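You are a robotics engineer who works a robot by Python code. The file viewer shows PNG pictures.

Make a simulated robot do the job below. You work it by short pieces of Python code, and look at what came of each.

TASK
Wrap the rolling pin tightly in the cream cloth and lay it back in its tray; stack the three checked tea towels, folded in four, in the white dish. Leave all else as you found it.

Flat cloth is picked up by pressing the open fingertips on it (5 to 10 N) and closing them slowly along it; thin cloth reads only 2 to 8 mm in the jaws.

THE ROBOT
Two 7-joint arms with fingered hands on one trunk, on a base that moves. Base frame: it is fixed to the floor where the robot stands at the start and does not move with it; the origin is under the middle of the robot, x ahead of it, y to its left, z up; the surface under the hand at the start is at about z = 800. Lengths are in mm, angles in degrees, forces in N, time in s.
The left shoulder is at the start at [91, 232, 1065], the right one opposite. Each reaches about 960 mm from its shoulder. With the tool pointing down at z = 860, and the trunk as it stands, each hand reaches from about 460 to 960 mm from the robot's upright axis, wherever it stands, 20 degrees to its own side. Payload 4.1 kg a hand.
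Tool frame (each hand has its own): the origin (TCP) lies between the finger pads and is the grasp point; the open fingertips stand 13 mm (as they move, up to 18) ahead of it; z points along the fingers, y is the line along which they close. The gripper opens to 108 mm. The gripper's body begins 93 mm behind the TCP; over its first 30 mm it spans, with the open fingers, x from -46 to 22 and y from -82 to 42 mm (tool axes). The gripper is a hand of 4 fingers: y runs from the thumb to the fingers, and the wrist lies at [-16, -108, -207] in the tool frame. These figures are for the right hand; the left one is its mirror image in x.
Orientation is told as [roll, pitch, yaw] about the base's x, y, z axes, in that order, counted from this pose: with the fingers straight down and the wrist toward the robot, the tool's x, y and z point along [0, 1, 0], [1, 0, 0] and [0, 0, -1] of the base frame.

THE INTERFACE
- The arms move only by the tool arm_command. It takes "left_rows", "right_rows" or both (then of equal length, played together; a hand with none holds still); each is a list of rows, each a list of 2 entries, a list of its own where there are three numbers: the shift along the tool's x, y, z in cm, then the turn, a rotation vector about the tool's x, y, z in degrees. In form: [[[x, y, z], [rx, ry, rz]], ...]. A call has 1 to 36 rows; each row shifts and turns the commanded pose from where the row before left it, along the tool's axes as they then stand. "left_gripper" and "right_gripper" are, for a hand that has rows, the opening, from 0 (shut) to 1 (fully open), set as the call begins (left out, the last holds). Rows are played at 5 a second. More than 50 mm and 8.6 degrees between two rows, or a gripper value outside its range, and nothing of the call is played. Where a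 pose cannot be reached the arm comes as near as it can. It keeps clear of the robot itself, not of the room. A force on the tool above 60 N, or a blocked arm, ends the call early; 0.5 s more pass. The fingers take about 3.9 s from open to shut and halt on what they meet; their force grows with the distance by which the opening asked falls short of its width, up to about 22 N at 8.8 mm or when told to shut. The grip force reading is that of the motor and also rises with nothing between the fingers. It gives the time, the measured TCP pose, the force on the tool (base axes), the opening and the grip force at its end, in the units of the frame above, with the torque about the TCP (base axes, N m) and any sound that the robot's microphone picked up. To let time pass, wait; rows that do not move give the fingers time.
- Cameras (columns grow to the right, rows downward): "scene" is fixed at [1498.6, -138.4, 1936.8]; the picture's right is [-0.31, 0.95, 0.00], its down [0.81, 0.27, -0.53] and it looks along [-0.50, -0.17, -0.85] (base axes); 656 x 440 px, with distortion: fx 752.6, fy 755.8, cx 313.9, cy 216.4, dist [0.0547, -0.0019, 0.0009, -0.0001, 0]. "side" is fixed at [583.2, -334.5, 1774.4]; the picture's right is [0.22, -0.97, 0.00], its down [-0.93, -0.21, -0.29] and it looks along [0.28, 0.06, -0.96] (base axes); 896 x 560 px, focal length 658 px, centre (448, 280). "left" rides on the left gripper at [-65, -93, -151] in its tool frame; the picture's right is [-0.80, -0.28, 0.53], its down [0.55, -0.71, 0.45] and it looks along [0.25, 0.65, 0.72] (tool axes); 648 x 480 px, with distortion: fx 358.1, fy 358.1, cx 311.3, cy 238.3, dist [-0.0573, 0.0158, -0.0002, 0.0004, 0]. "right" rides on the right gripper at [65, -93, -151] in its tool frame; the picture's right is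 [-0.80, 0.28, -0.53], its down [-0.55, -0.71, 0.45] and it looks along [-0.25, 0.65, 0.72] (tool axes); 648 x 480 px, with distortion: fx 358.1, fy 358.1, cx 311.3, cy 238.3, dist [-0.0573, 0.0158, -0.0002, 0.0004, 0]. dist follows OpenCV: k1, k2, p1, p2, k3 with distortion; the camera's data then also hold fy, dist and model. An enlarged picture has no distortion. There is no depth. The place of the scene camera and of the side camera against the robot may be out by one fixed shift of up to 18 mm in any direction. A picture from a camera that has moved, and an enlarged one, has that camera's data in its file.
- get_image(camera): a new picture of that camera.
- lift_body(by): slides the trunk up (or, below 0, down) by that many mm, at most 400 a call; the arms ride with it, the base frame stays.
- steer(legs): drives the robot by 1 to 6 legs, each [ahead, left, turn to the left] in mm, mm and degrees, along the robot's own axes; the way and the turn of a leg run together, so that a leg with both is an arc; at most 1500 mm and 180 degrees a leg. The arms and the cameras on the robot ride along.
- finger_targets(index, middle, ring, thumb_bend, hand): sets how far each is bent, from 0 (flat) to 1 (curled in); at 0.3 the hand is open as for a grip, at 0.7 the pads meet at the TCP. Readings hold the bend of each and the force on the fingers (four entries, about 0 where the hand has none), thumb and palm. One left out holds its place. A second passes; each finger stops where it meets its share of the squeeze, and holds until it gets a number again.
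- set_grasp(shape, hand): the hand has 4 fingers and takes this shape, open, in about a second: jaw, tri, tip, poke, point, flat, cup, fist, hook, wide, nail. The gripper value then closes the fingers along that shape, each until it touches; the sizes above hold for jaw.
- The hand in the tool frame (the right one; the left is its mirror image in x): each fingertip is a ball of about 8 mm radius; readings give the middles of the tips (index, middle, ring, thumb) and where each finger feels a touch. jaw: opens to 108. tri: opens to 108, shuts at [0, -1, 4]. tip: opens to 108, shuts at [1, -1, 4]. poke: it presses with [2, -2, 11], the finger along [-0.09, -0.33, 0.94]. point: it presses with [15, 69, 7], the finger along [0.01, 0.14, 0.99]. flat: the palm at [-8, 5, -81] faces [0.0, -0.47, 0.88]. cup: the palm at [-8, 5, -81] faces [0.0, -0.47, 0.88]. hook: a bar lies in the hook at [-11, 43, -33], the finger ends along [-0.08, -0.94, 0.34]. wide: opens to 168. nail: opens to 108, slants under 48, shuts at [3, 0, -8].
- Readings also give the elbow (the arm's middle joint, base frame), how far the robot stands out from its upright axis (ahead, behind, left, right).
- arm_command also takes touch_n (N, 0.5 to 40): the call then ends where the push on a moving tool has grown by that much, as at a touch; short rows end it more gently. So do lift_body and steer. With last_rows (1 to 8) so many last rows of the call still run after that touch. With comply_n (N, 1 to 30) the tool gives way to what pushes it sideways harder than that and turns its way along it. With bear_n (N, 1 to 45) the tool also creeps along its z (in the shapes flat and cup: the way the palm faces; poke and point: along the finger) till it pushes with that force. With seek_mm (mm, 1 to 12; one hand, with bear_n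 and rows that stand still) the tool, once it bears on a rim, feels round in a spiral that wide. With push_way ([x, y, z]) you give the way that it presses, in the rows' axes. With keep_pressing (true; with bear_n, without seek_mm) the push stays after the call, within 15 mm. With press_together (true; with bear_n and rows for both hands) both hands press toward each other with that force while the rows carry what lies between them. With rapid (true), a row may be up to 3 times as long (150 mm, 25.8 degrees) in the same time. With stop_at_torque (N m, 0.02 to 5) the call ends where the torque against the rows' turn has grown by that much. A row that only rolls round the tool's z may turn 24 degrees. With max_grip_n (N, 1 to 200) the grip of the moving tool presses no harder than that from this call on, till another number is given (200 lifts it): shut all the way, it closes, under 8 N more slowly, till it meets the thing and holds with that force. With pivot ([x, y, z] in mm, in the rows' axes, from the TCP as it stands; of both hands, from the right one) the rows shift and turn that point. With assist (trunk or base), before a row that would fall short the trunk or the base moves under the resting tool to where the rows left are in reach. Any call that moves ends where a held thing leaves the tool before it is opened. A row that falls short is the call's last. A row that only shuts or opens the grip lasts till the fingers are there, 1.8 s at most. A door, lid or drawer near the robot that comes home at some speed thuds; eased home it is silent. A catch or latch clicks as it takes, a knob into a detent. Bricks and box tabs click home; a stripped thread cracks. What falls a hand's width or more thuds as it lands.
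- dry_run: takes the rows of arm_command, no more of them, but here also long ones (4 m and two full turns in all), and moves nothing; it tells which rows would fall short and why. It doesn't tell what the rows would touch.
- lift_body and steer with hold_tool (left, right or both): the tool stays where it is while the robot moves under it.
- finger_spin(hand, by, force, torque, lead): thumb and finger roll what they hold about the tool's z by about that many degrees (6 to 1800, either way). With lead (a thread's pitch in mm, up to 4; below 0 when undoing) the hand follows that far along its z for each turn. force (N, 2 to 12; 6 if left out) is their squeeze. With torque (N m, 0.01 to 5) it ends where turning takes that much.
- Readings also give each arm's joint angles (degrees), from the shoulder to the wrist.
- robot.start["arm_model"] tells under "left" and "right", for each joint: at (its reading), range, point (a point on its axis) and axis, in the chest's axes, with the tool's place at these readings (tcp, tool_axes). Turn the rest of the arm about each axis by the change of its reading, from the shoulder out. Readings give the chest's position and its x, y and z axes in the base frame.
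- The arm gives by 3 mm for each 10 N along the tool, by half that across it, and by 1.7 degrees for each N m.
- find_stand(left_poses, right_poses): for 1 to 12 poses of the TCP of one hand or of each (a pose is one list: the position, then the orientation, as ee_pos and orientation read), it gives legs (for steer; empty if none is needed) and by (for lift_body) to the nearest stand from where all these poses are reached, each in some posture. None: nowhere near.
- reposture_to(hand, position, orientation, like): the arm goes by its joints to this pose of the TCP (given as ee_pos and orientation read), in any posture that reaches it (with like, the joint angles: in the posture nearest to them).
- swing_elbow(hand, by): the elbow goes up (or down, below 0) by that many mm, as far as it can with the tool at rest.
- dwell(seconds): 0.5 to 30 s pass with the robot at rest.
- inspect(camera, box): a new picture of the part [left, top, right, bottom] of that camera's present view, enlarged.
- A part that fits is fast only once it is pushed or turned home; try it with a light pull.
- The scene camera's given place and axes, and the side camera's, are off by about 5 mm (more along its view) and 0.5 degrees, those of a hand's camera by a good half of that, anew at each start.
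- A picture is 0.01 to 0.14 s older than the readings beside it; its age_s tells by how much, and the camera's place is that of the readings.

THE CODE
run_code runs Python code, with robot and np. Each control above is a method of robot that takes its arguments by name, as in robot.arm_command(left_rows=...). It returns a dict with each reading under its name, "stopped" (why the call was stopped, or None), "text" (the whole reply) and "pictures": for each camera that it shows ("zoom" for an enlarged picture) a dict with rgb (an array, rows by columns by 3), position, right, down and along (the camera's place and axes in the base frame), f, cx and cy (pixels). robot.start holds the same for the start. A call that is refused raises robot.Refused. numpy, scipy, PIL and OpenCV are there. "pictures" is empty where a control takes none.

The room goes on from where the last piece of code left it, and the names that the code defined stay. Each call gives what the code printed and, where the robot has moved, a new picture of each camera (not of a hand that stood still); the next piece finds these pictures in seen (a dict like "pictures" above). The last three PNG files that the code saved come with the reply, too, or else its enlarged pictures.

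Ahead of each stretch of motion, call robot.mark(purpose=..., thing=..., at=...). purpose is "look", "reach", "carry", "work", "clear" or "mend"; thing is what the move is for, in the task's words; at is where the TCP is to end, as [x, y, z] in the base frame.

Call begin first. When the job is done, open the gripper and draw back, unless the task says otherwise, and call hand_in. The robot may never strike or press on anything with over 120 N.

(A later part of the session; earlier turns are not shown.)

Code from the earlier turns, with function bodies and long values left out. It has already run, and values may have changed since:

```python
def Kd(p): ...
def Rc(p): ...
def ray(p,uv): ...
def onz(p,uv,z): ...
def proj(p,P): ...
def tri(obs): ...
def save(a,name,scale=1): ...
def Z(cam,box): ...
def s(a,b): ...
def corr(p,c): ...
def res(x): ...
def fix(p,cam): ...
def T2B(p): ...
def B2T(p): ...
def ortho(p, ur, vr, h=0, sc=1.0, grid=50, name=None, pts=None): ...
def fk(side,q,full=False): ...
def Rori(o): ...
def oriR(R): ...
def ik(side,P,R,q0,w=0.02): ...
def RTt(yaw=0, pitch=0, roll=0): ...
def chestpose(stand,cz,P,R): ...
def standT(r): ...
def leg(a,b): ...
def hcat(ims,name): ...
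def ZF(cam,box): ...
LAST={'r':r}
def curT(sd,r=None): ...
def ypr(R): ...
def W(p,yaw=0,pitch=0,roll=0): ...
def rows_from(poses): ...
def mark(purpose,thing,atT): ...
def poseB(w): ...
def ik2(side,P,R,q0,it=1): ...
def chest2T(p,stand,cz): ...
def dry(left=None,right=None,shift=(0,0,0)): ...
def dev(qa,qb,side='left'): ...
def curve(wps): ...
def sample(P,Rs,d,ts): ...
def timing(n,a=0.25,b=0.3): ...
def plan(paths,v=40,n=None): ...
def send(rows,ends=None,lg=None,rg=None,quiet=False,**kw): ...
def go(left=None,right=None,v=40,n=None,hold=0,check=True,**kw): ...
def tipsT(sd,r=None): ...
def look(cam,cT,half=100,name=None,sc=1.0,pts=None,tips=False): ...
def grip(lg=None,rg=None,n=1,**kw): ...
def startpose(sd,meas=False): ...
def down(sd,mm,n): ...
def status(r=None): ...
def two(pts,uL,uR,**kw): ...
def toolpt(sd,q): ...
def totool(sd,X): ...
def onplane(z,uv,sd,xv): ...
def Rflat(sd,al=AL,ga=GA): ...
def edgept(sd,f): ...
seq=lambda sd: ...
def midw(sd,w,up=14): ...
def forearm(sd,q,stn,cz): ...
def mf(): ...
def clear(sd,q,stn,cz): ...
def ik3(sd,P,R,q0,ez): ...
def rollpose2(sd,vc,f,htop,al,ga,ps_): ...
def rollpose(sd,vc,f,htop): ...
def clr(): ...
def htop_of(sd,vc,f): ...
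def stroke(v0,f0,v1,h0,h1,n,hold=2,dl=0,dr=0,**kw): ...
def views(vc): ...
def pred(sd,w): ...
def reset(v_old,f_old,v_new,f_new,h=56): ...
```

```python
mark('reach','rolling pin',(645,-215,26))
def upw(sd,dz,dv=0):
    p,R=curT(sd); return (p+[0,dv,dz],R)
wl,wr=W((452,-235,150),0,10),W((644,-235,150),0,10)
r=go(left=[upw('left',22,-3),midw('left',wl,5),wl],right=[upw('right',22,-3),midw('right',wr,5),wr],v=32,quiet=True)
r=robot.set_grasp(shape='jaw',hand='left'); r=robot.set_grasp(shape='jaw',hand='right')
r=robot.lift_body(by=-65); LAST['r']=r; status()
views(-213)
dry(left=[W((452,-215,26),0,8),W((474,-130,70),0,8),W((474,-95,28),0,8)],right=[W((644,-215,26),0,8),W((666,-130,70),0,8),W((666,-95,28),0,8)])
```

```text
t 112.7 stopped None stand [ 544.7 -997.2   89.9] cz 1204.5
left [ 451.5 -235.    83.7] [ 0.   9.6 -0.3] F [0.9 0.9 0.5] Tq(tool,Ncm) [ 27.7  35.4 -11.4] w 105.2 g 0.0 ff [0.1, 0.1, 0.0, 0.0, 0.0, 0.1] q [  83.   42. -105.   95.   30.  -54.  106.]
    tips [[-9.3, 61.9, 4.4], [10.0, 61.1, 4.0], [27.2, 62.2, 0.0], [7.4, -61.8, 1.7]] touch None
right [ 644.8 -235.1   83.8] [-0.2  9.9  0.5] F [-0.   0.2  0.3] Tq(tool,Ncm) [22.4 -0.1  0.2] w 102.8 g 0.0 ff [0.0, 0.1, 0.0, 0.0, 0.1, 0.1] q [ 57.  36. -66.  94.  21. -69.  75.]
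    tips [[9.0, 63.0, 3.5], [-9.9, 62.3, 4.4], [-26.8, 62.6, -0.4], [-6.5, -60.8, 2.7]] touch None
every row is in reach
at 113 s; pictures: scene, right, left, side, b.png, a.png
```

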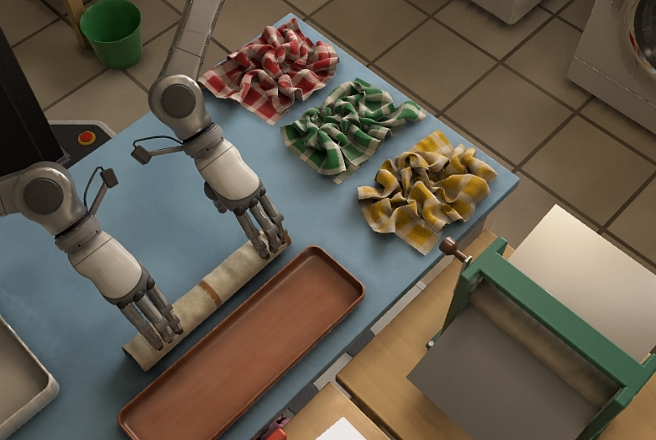

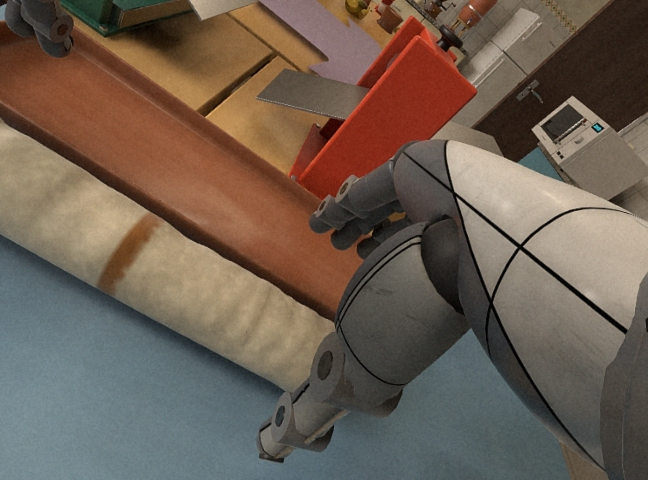

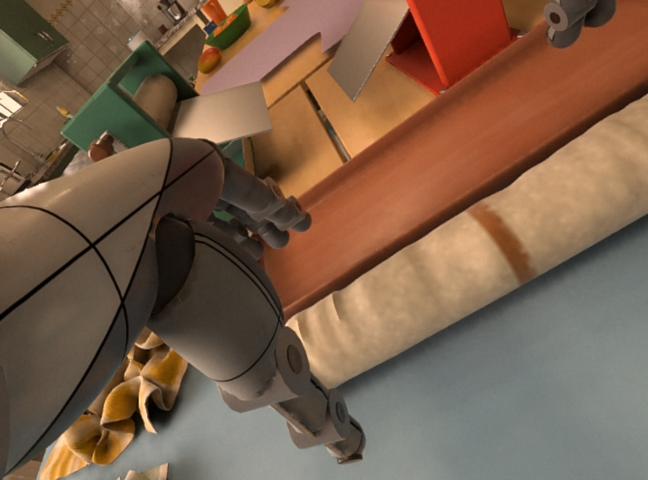

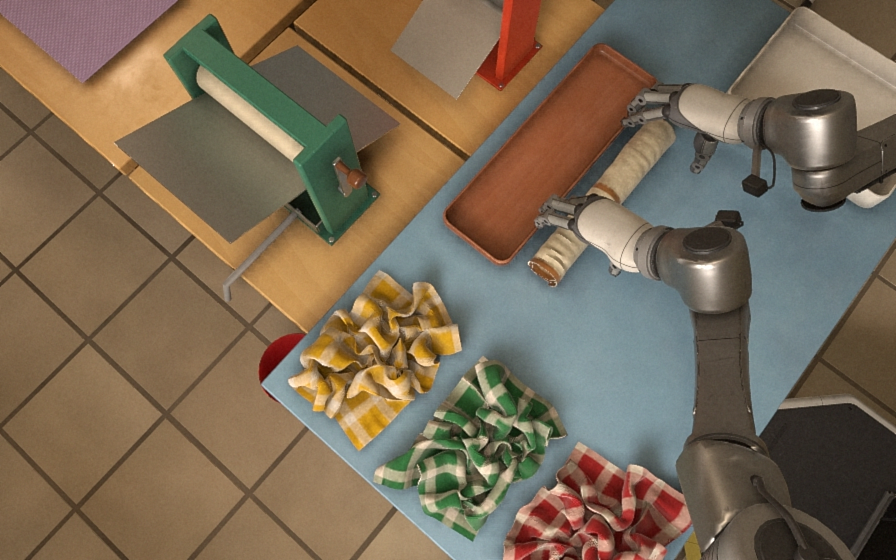

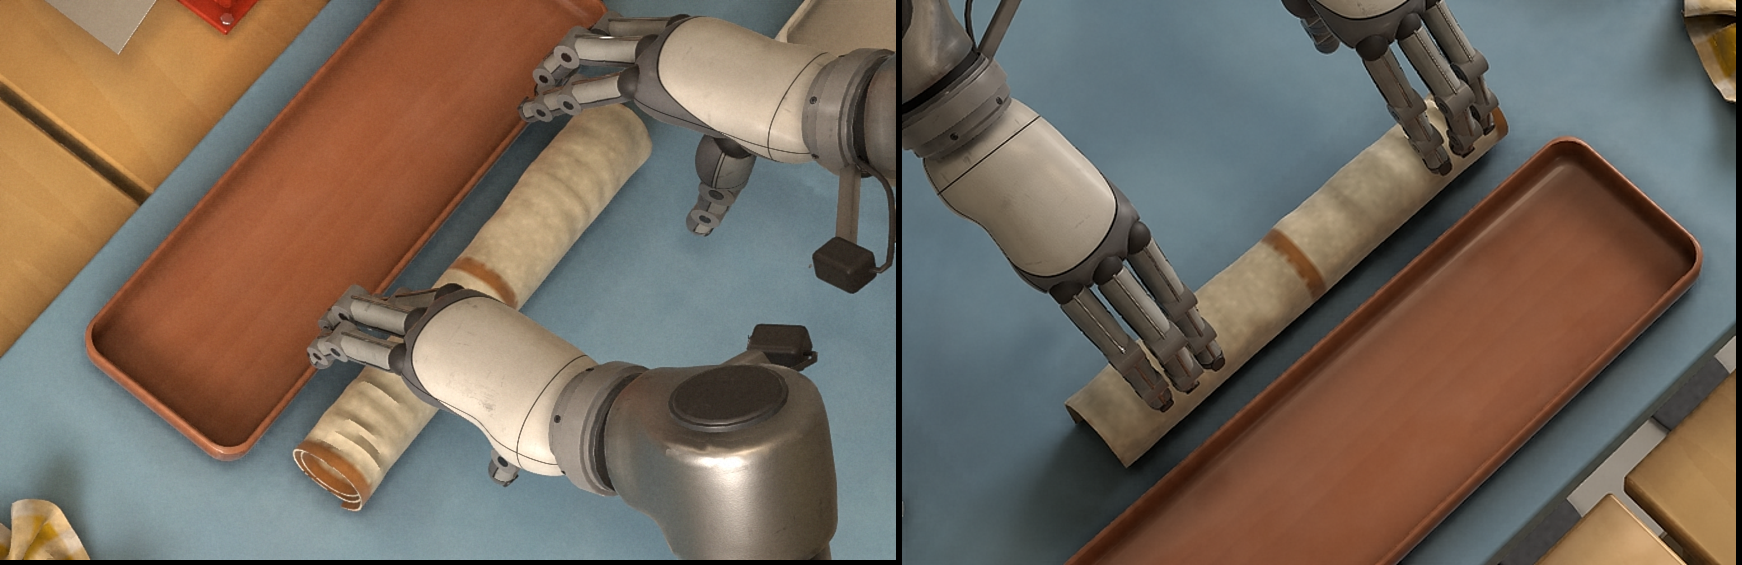

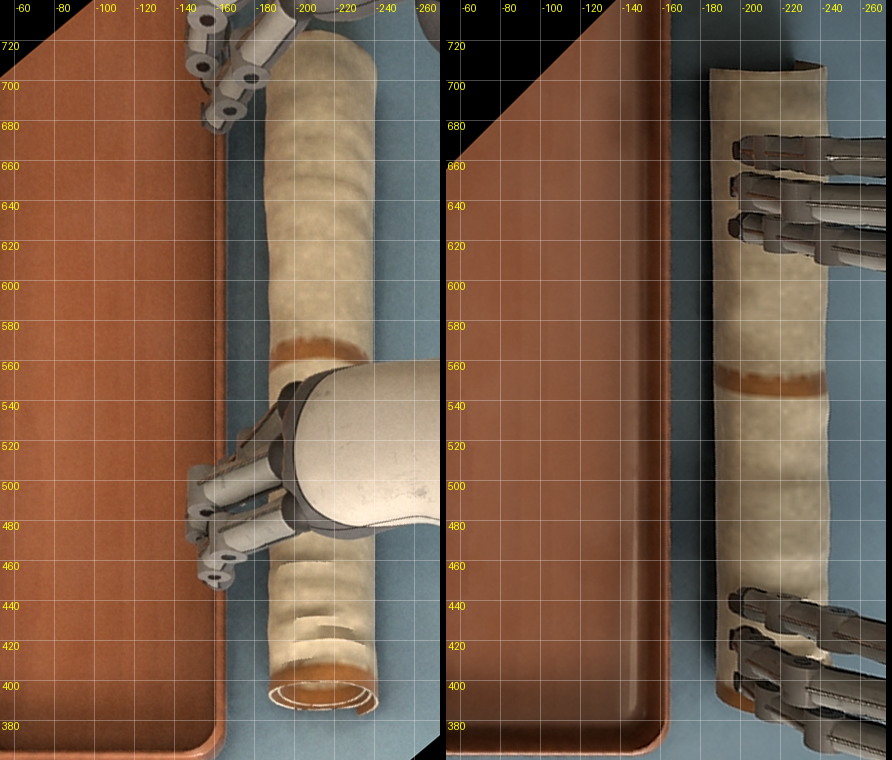

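```python
r=go(left=[W((452,-218,58),0,8)],right=[W((644,-218,58),0,8)],n=9,lg=0.55,rg=0.55,quiet=True)
r=go(left=[W((452,-214.5,26),0,8)],right=[W((644,-214.5,26),0,8)],n=5)
r=grip(lg=0.25,rg=0.25,n=5,max_grip_n=14)
a=look('left',(470,-213,25),110); b=look('right',(630,-213,25),110); hcat([a['I'],b['I']],'a.png')
a=look('side',(548,-200,20),180); b=look('scene',(548,-200,20),175,sc=560/440); hcat([a['I'],b['I']],'b.png')
```

```text
t 116.4 stopped None stand [ 544.6 -997.2   89.9] cz 1203.4
left [ 452.  -214.    25.8] [-0.1  8.1  0.1] F [-0.4 -0.6  0.5] Tq(tool,Ncm) [ -4.    9.2 -10.8] w 59.5 g 0.1 ff [0.0, 0.0, 0.1, 0.0, 0.0, 0.1] q [  79.   36. -106.   84.   29.  -49.  104.]
    tips [[-8.8, 36.7, 4.2], [10.0, 37.0, 3.8], [28.1, 37.7, -0.3], [4.1, -37.7, 2.5]] touch None
right [ 644.5 -213.9   25.7] [ 0.5  8.1 -0.2] F [ 0.3 -0.4  0.2] Tq(tool,Ncm) [ 14.7   9.6 -15.9] w 59.0 g 0.0 ff [0.0, 0.0, 0.0, 0.1, 0.0, 0.0] q [ 55.  32. -67.  83.  20. -62.  73.]
    tips [[8.6, 37.0, 5.3], [-9.0, 38.0, 4.7], [-27.3, 37.8, 0.7], [-4.3, -37.3, 3.0]] touch None
t 118.9 stopped None stand [ 544.6 -997.2   89.9] cz 1203.5
left [ 451.9 -214.4   26.1] [-0.2  8.   0.2] F [-0.  -1.5  1. ] Tq(tool,Ncm) [-0.4 15.2 -1.9] w 38.0 g 14.3 ff [0.0, 0.0, 0.0, 0.0, 0.0, 0.1] q [  79.   36. -106.   84.   30.  -49.  104.]
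    tips [[-8.8, 24.4, 4.4], [10.5, 25.8, 3.7], [26.5, 25.0, 1.2], [3.7, -30.9, 3.1]] touch None
right [ 644.6 -213.9   26.2] [ 0.4  8.2 -0.2] F [0.5 0.6 1. ] Tq(tool,Ncm) [15.1 11.8 -9.5] w 37.5 g 13.7 ff [0.1, 0.1, 0.0, 0.0, 0.0, 0.0] q [ 55.  32. -67.  82.  20. -62.  73.]
    tips [[9.1, 25.1, 5.4], [-10.5, 26.1, 3.6], [-27.4, 26.9, -0.1], [-3.9, -32.0, 2.3]] touch None
at 119 s; pictures: scene, right, left, side, a.png, b.png
```

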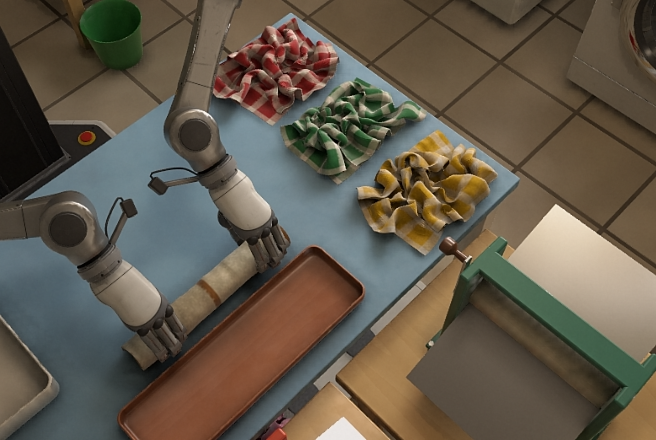

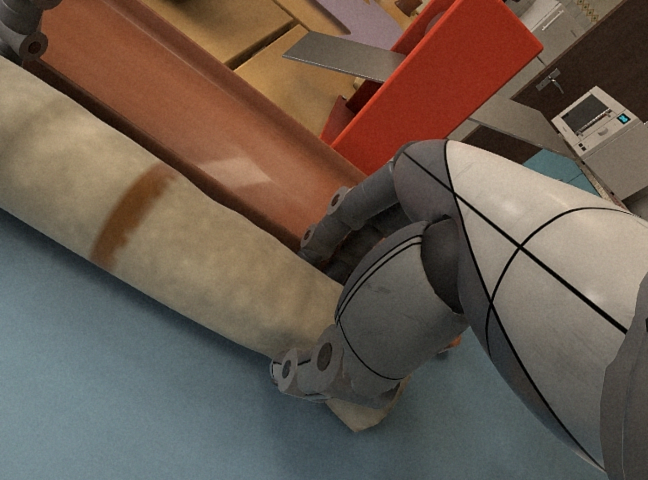

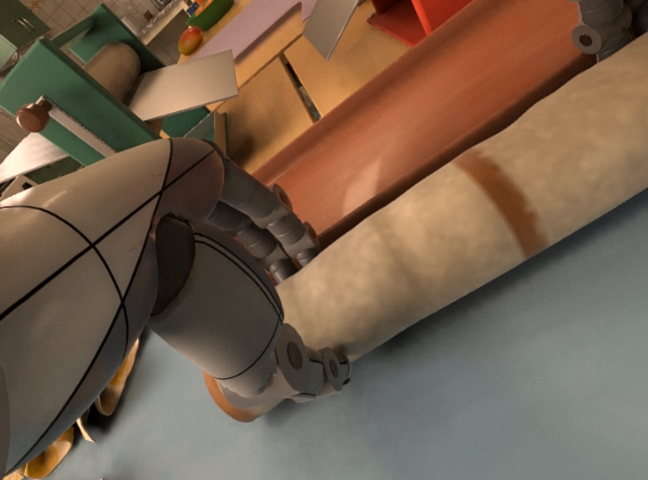

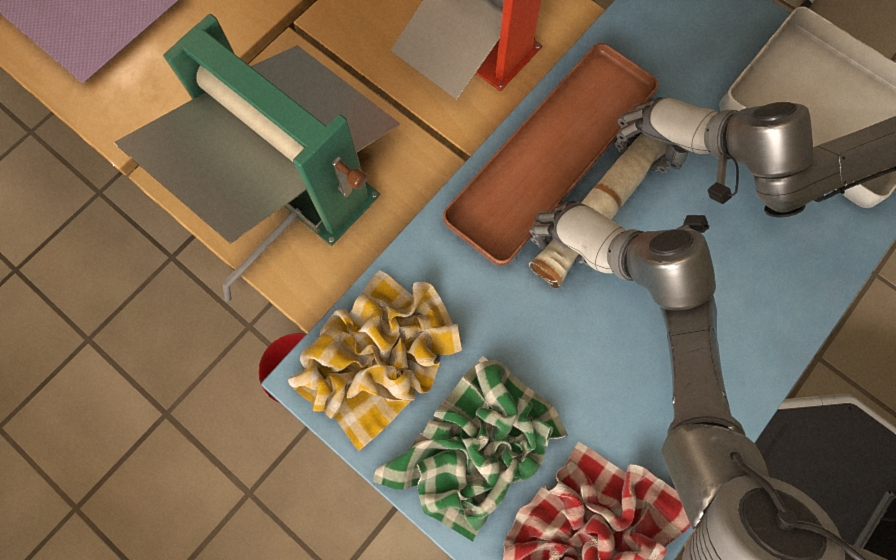

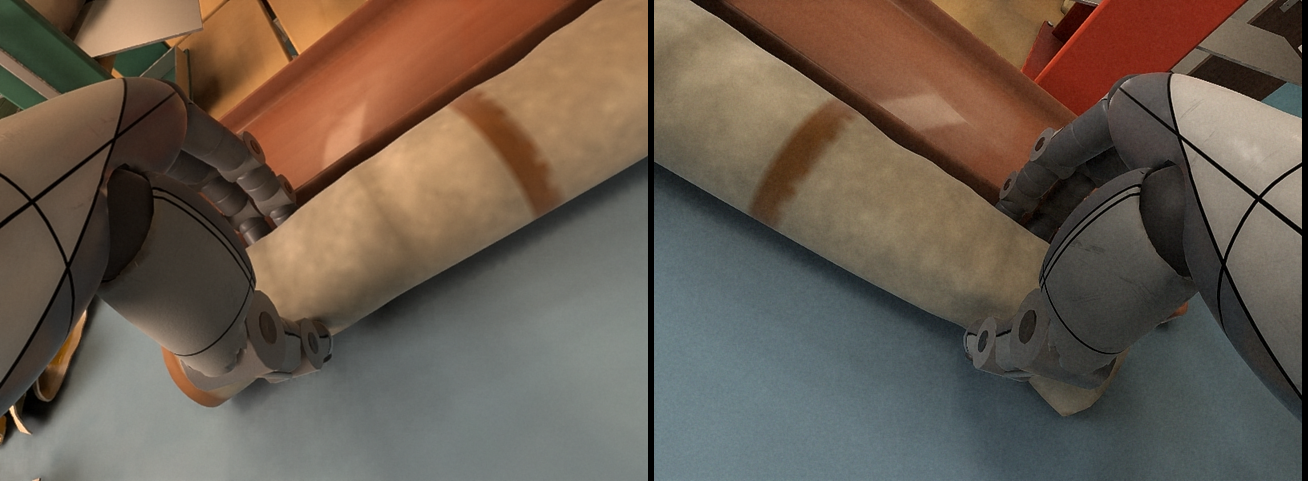

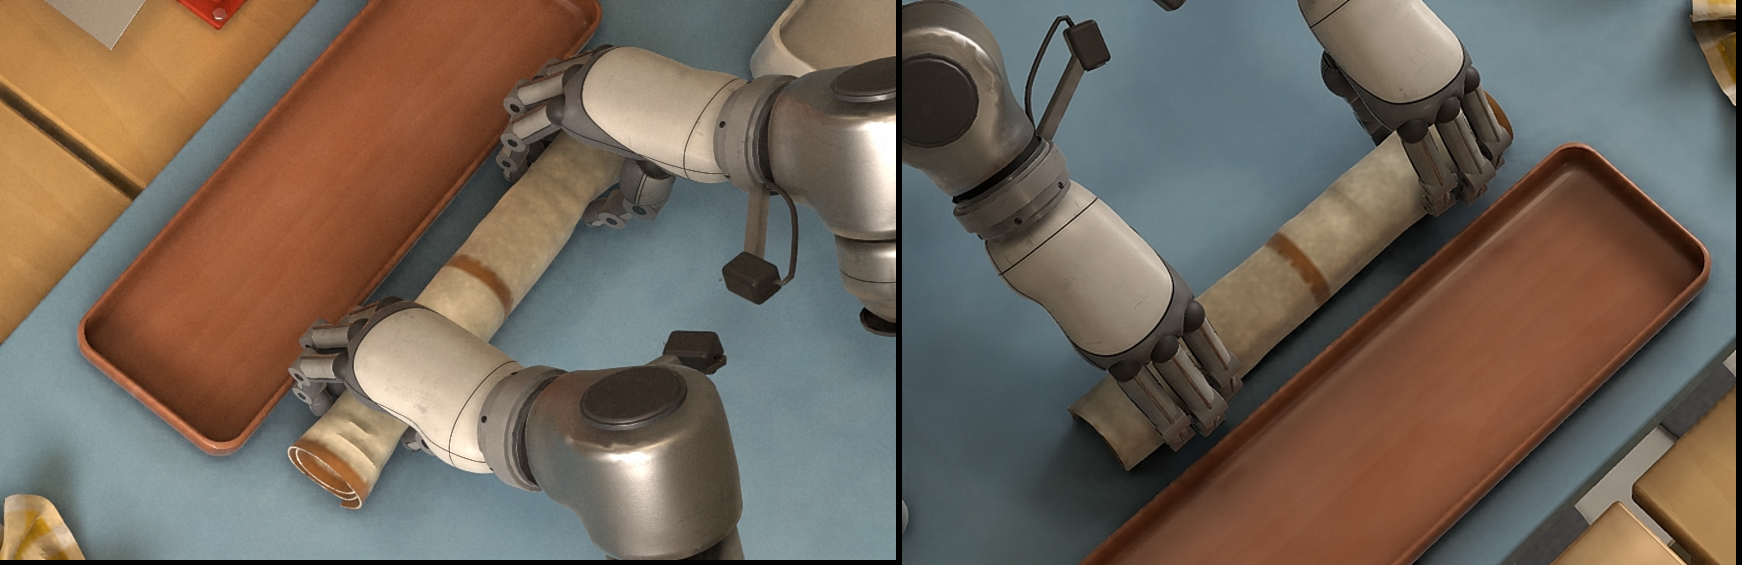

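```python
mark('carry','rolling pin',(666,-98,29))
r=go(left=[W((453,-212,50),0,8),W((462,-185,66),0,8),W((473,-142,62),0,8)],right=[W((645.7,-211.5,50),0,8),W((654.7,-184.5,66),0,8),W((665.7,-141.5,62),0,8)],v=15)
a=look('side',(420,-140,50),70); b=look('scene',(570,-140,50),175,sc=560/440); hcat([a['I'],b['I']],'b.png')
```

```text
t 123.0 stopped None stand [ 544.6 -997.2   89.9] cz 1205.3
left [ 472.5 -141.8   62.4] [ 0.2  8.2 -0.1] F [ 2.  -1.1 -0.9] Tq(tool,Ncm) [ 3.6 22.2  6.2] w 38.0 g 14.2 ff [0.1, 0.0, 0.0, 0.0, 0.0, 0.0] q [  83.   29. -106.   67.   43.  -42.   92.]
    tips [[-8.8, 24.4, 4.4], [10.5, 25.8, 3.7], [26.9, 26.0, -0.3], [3.7, -30.9, 3.1]] touch None
right [ 665.6 -142.4   61.9] [-0.2  7.9  0.3] F [-1.2  0.8 -0.5] Tq(tool,Ncm) [ 7.2  3.3 -1.5] w 37.2 g 13.5 ff [0.0, 0.0, 0.0, 0.0, 0.1, 0.0] q [ 62.  29. -66.  68.  30. -55.  64.]
    tips [[9.1, 25.1, 5.4], [-10.5, 26.1, 3.6], [-27.4, 26.9, -0.1], [-3.9, -32.0, 2.3]] touch None
at 123 s; pictures: scene, right, left, side, b.png
```

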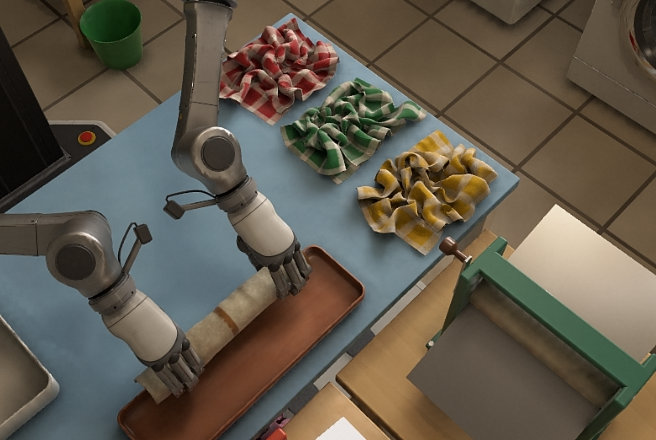

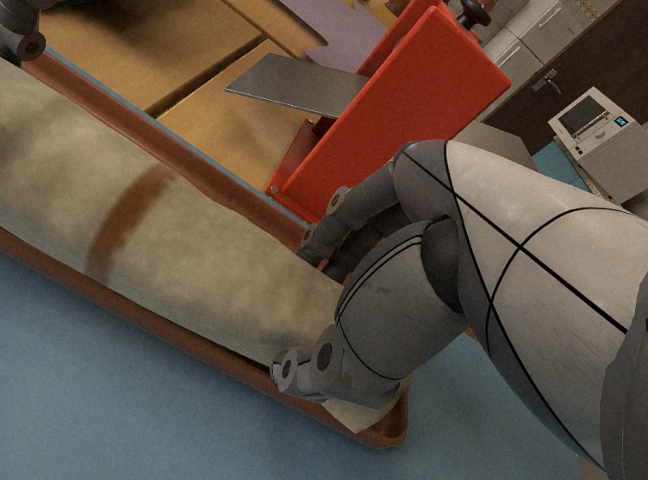

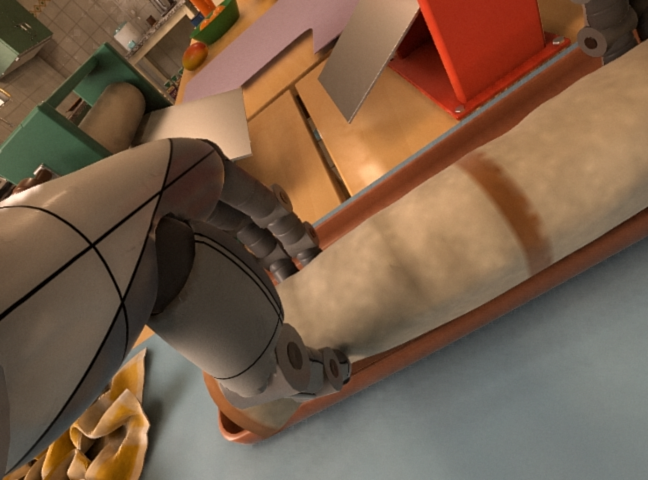

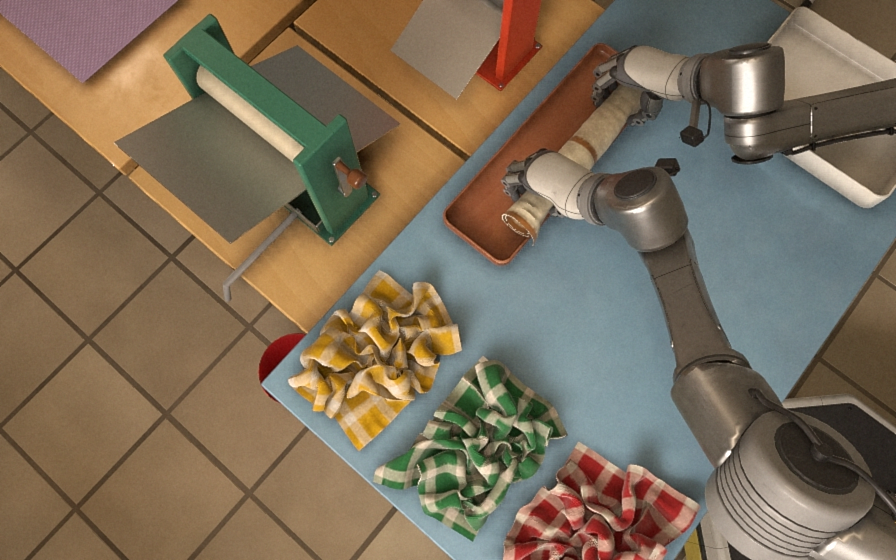

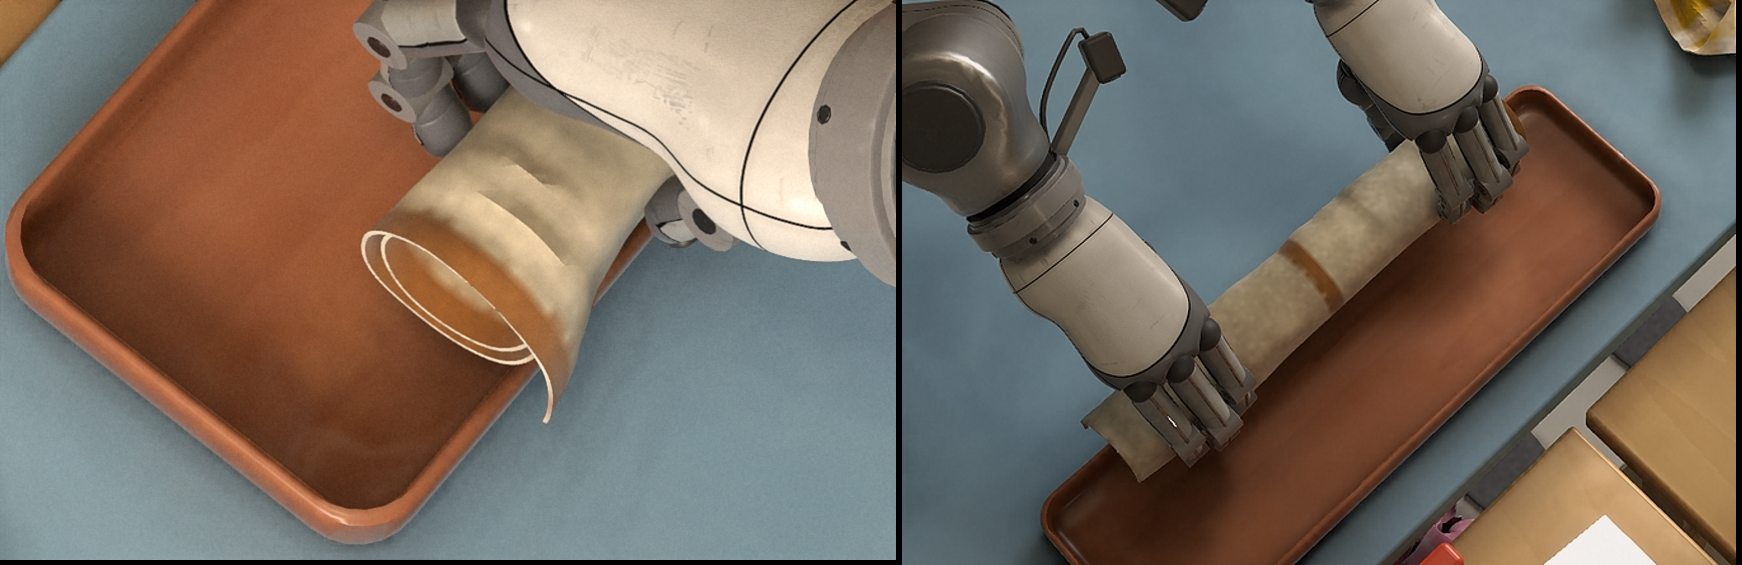

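```python
r=go(left=[W((474,-105,54),0,14),W((474,-89,40),0,18),W((474,-92,33),0,18),W((474,-99,30),0,18)],right=[W((666.7,-105,54),0,14),W((666.7,-89,40),0,18),W((666.7,-92,33),0,18),W((666.7,-99,30),0,18)],v=10,hold=2); print(mf())
a=look('side',(420,-100,30),70); b=look('scene',(570,-100,30),175,sc=560/440); hcat([a['I'],b['I']],'b.png')
```

```text
t 126.3 stopped None stand [ 544.6 -997.2   89.9] cz 1205.5
left [473.7 -98.5  31.1] [ 0.1 18.2 -0.1] F [2.5 0.8 1.8] Tq(tool,Ncm) [12.6 25.  11.3] w 38.2 g 14.2 ff [0.0, 0.0, 0.0, 0.0, 0.0, 0.0] q [  76.   22. -106.   51.   26.  -35.  101.]
    tips [[-8.8, 24.4, 4.4], [10.5, 25.8, 3.7], [26.9, 26.0, -0.3], [3.7, -30.9, 3.1]] touch None
right [666.7 -98.4  30.7] [-0.1 17.9 -0.1] F [-1.5  0.1  1.2] Tq(tool,Ncm) [16.7 36.3  2.2] w 37.2 g 13.9 ff [0.1, 0.1, 0.1, 0.0, 0.0, 0.0] q [ 60.  22. -66.  52.  14. -41.  71.]
    tips [[9.1, 25.1, 5.4], [-8.8, 26.0, 4.2], [-27.4, 26.9, -0.1], [-3.9, -32.0, 2.3]] touch None
{'left': array([2.5, 1. , 2. ]), 'right': array([-1.4,  0.1,  1.2])}
at 126 s; pictures: scene, right, left, side, b.png
```

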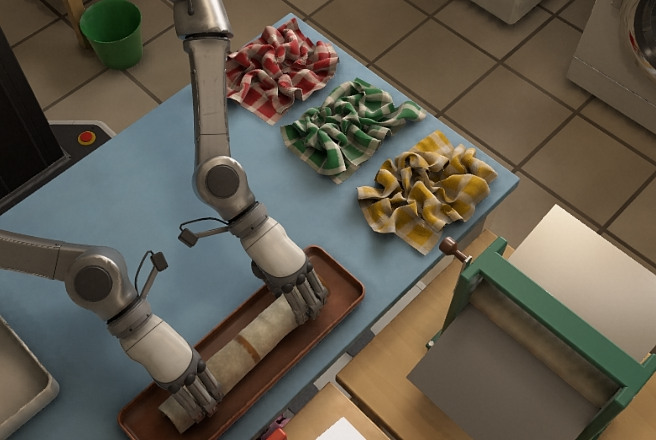

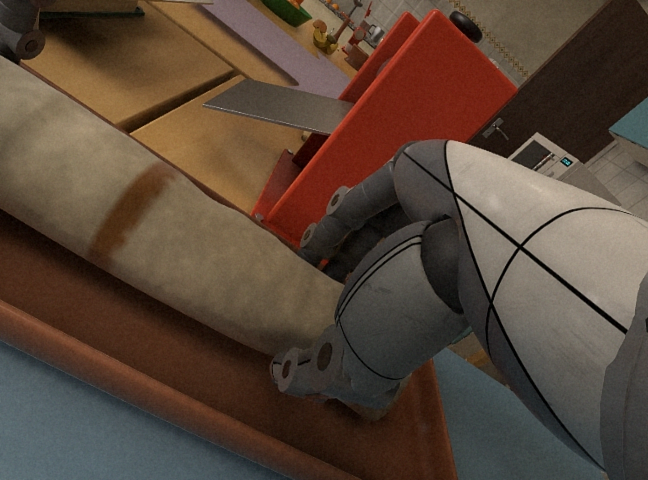

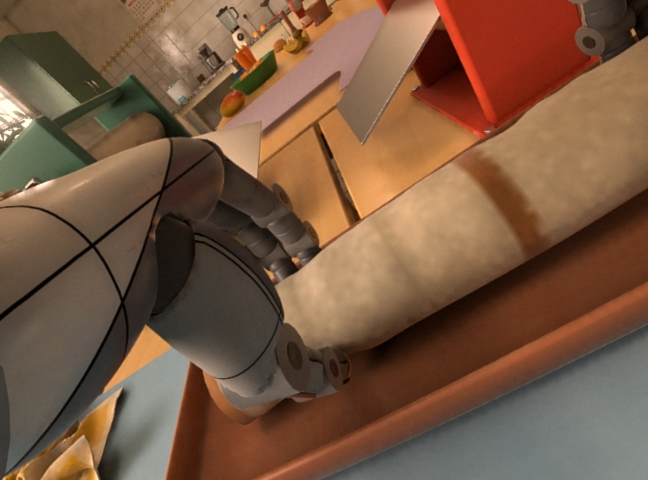

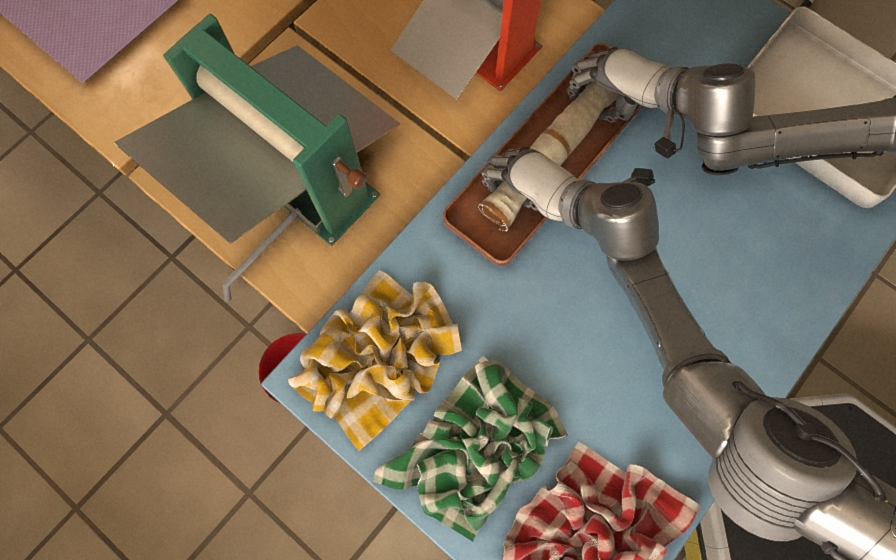

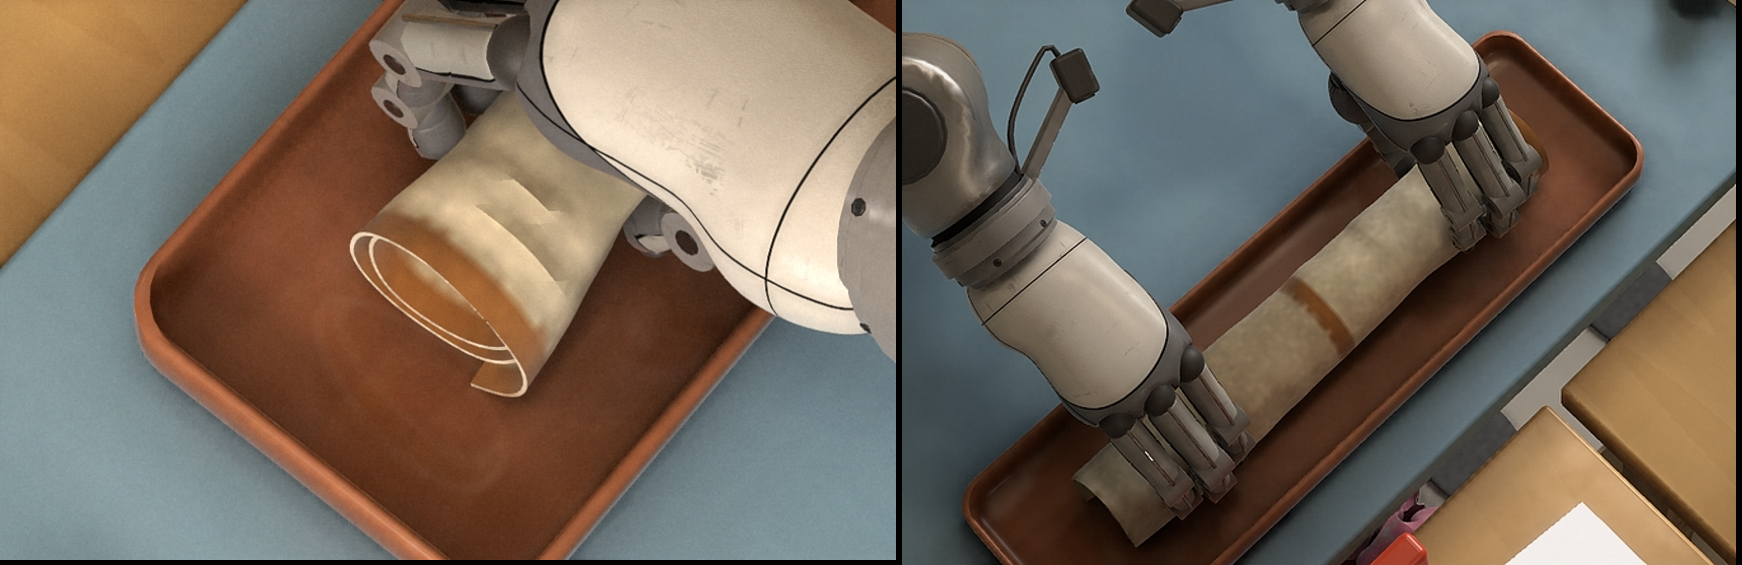

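```python
mark('clear','rolling pin',(640,-230,130))
r=grip(lg=0.54,rg=0.54,n=4,max_grip_n=200,quiet=True)
r=go(left=[W((474,-108,68),0,16),W((455,-170,115),0,14),W((420,-250,140),0,12)],right=[W((666.7,-108,68),0,16),W((660,-170,115),0,14),W((640,-250,140),0,12)],v=28)
a=look('side',(570,-100,20),200); b=look('scene',(570,-100,20),200,sc=560/440); hcat([a['I'],b['I']],'b.png')
hcat([ortho(p,(350,790),(-180,-20),h=28,sc=2,grid=20) for p in (a,b)],'a.png')
```

```text
t 130.7 stopped None stand [ 544.7 -997.2   89.9] cz 1204.8
left [ 419.5 -251.1  140. ] [ 0.1 11.8  0.1] F [0.8 1.4 0.3] Tq(tool,Ncm) [ 16.1  40.4 -14. ] w 58.2 g 0.1 ff [0.0, 0.0, 0.0, 0.1, 0.0, 0.0] q [  86.   50. -104.  105.   30.  -57.  105.]
    tips [[-9.4, 35.9, 3.6], [9.4, 36.3, 3.9], [27.7, 36.8, 0.5], [4.4, -37.4, 2.5]] touch None
right [ 639.9 -250.9  139.1] [ 0.  12.4 -0. ] F [0.9 0.4 0. ] Tq(tool,Ncm) [ 10.3  28.5 -13.2] w 58.5 g 0.0 ff [0.1, 0.1, 0.0, 0.1, 0.0, 0.0] q [ 58.  38. -64. 102.  21. -76.  76.]
    tips [[8.3, 37.0, 5.3], [-8.7, 36.6, 3.6], [-26.8, 36.5, -0.8], [-5.1, -36.6, 2.3]] touch None
at 131 s; pictures: scene, right, left, side, b.png, a.png
```

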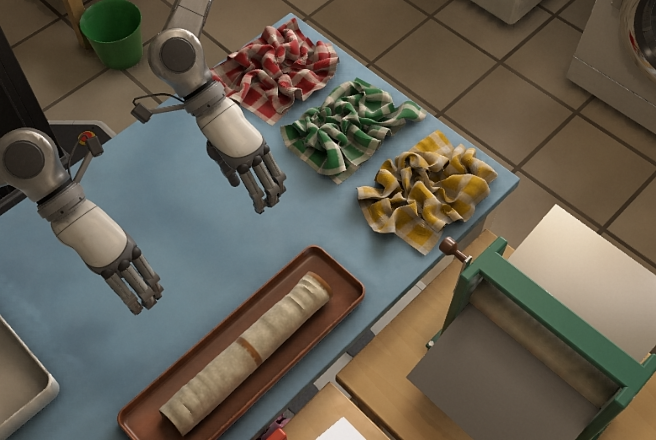

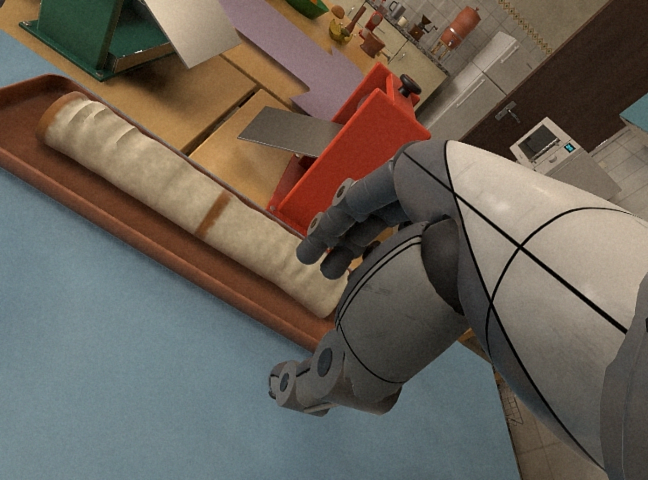

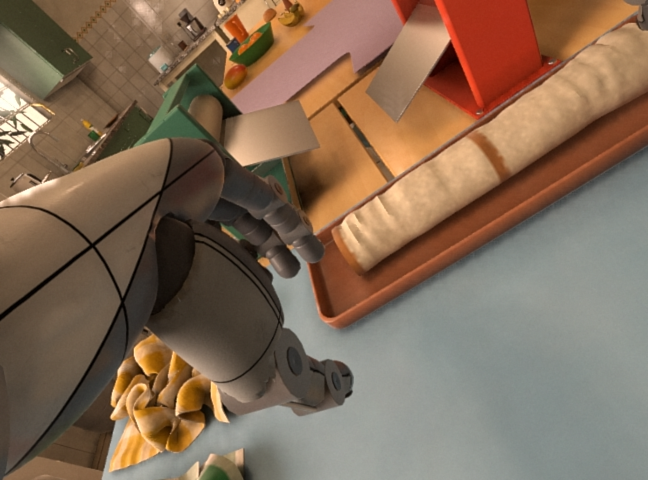

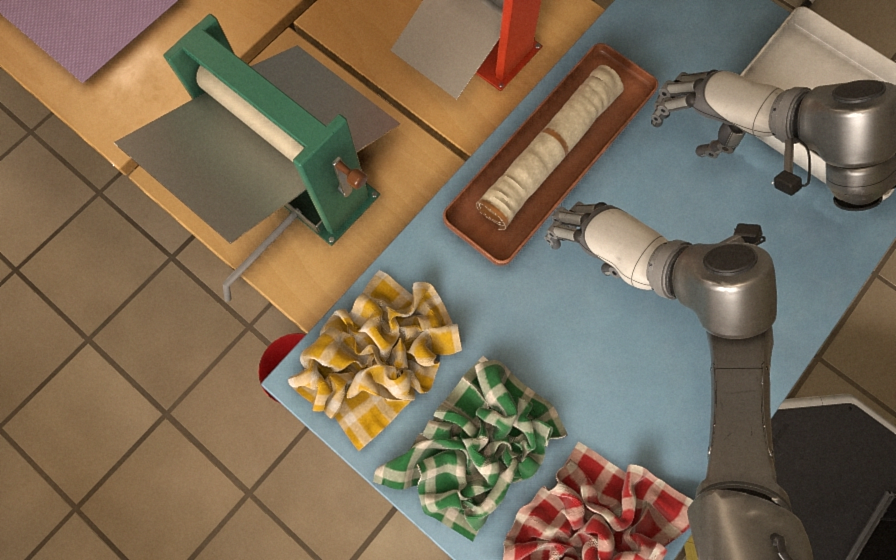

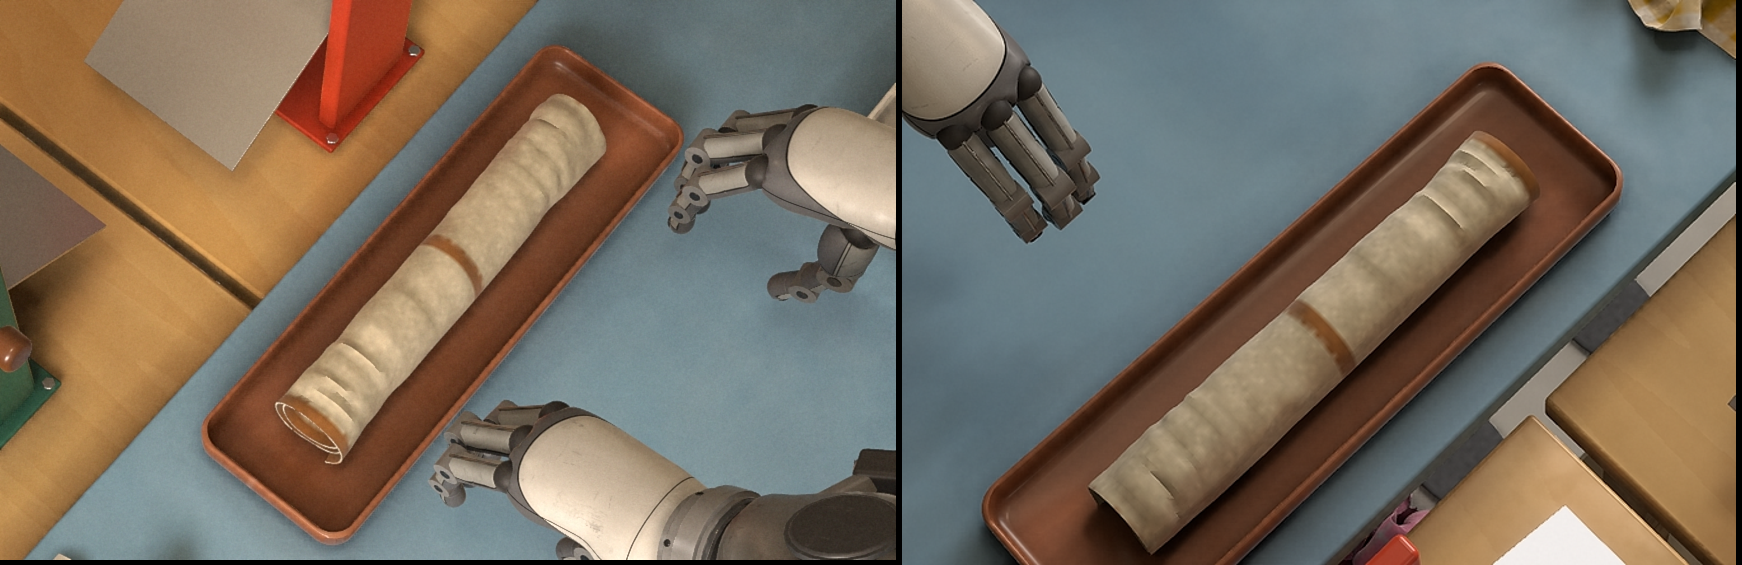

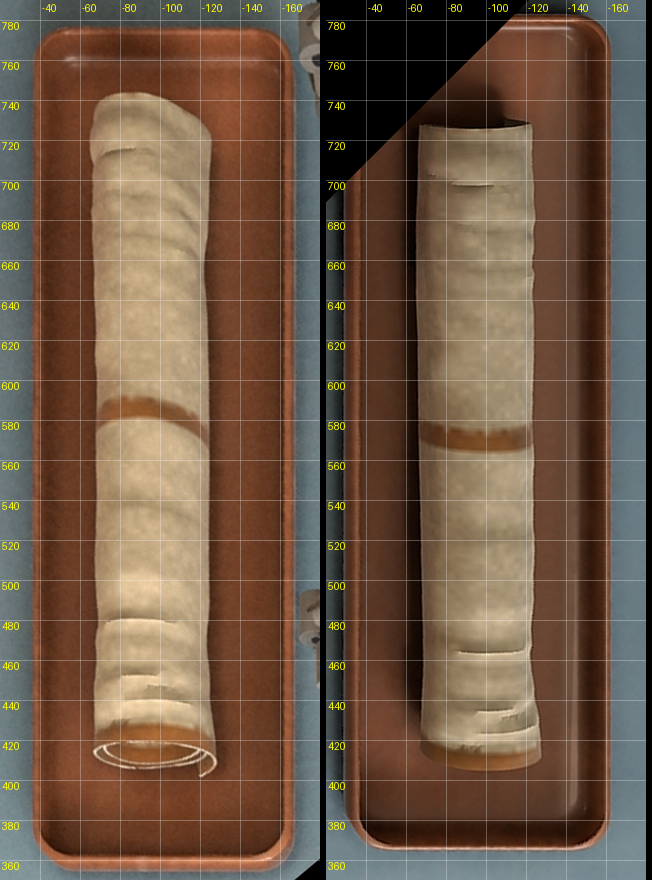

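```python
def pair(c,half,name):
    a=look('side',c,half); b=look('scene',c,half,sc=560/440); hcat([a['I'],b['I']],name); return a,b
ra,rb=pair((140,-500,15),135,'a.png'); ga,gb=pair((130,-300,15),135,'b.png'); ya,yb=pair((140,-100,15),135,'c.png')
```

```text
at 131 s; pictures: a.png, b.png, c.png
```

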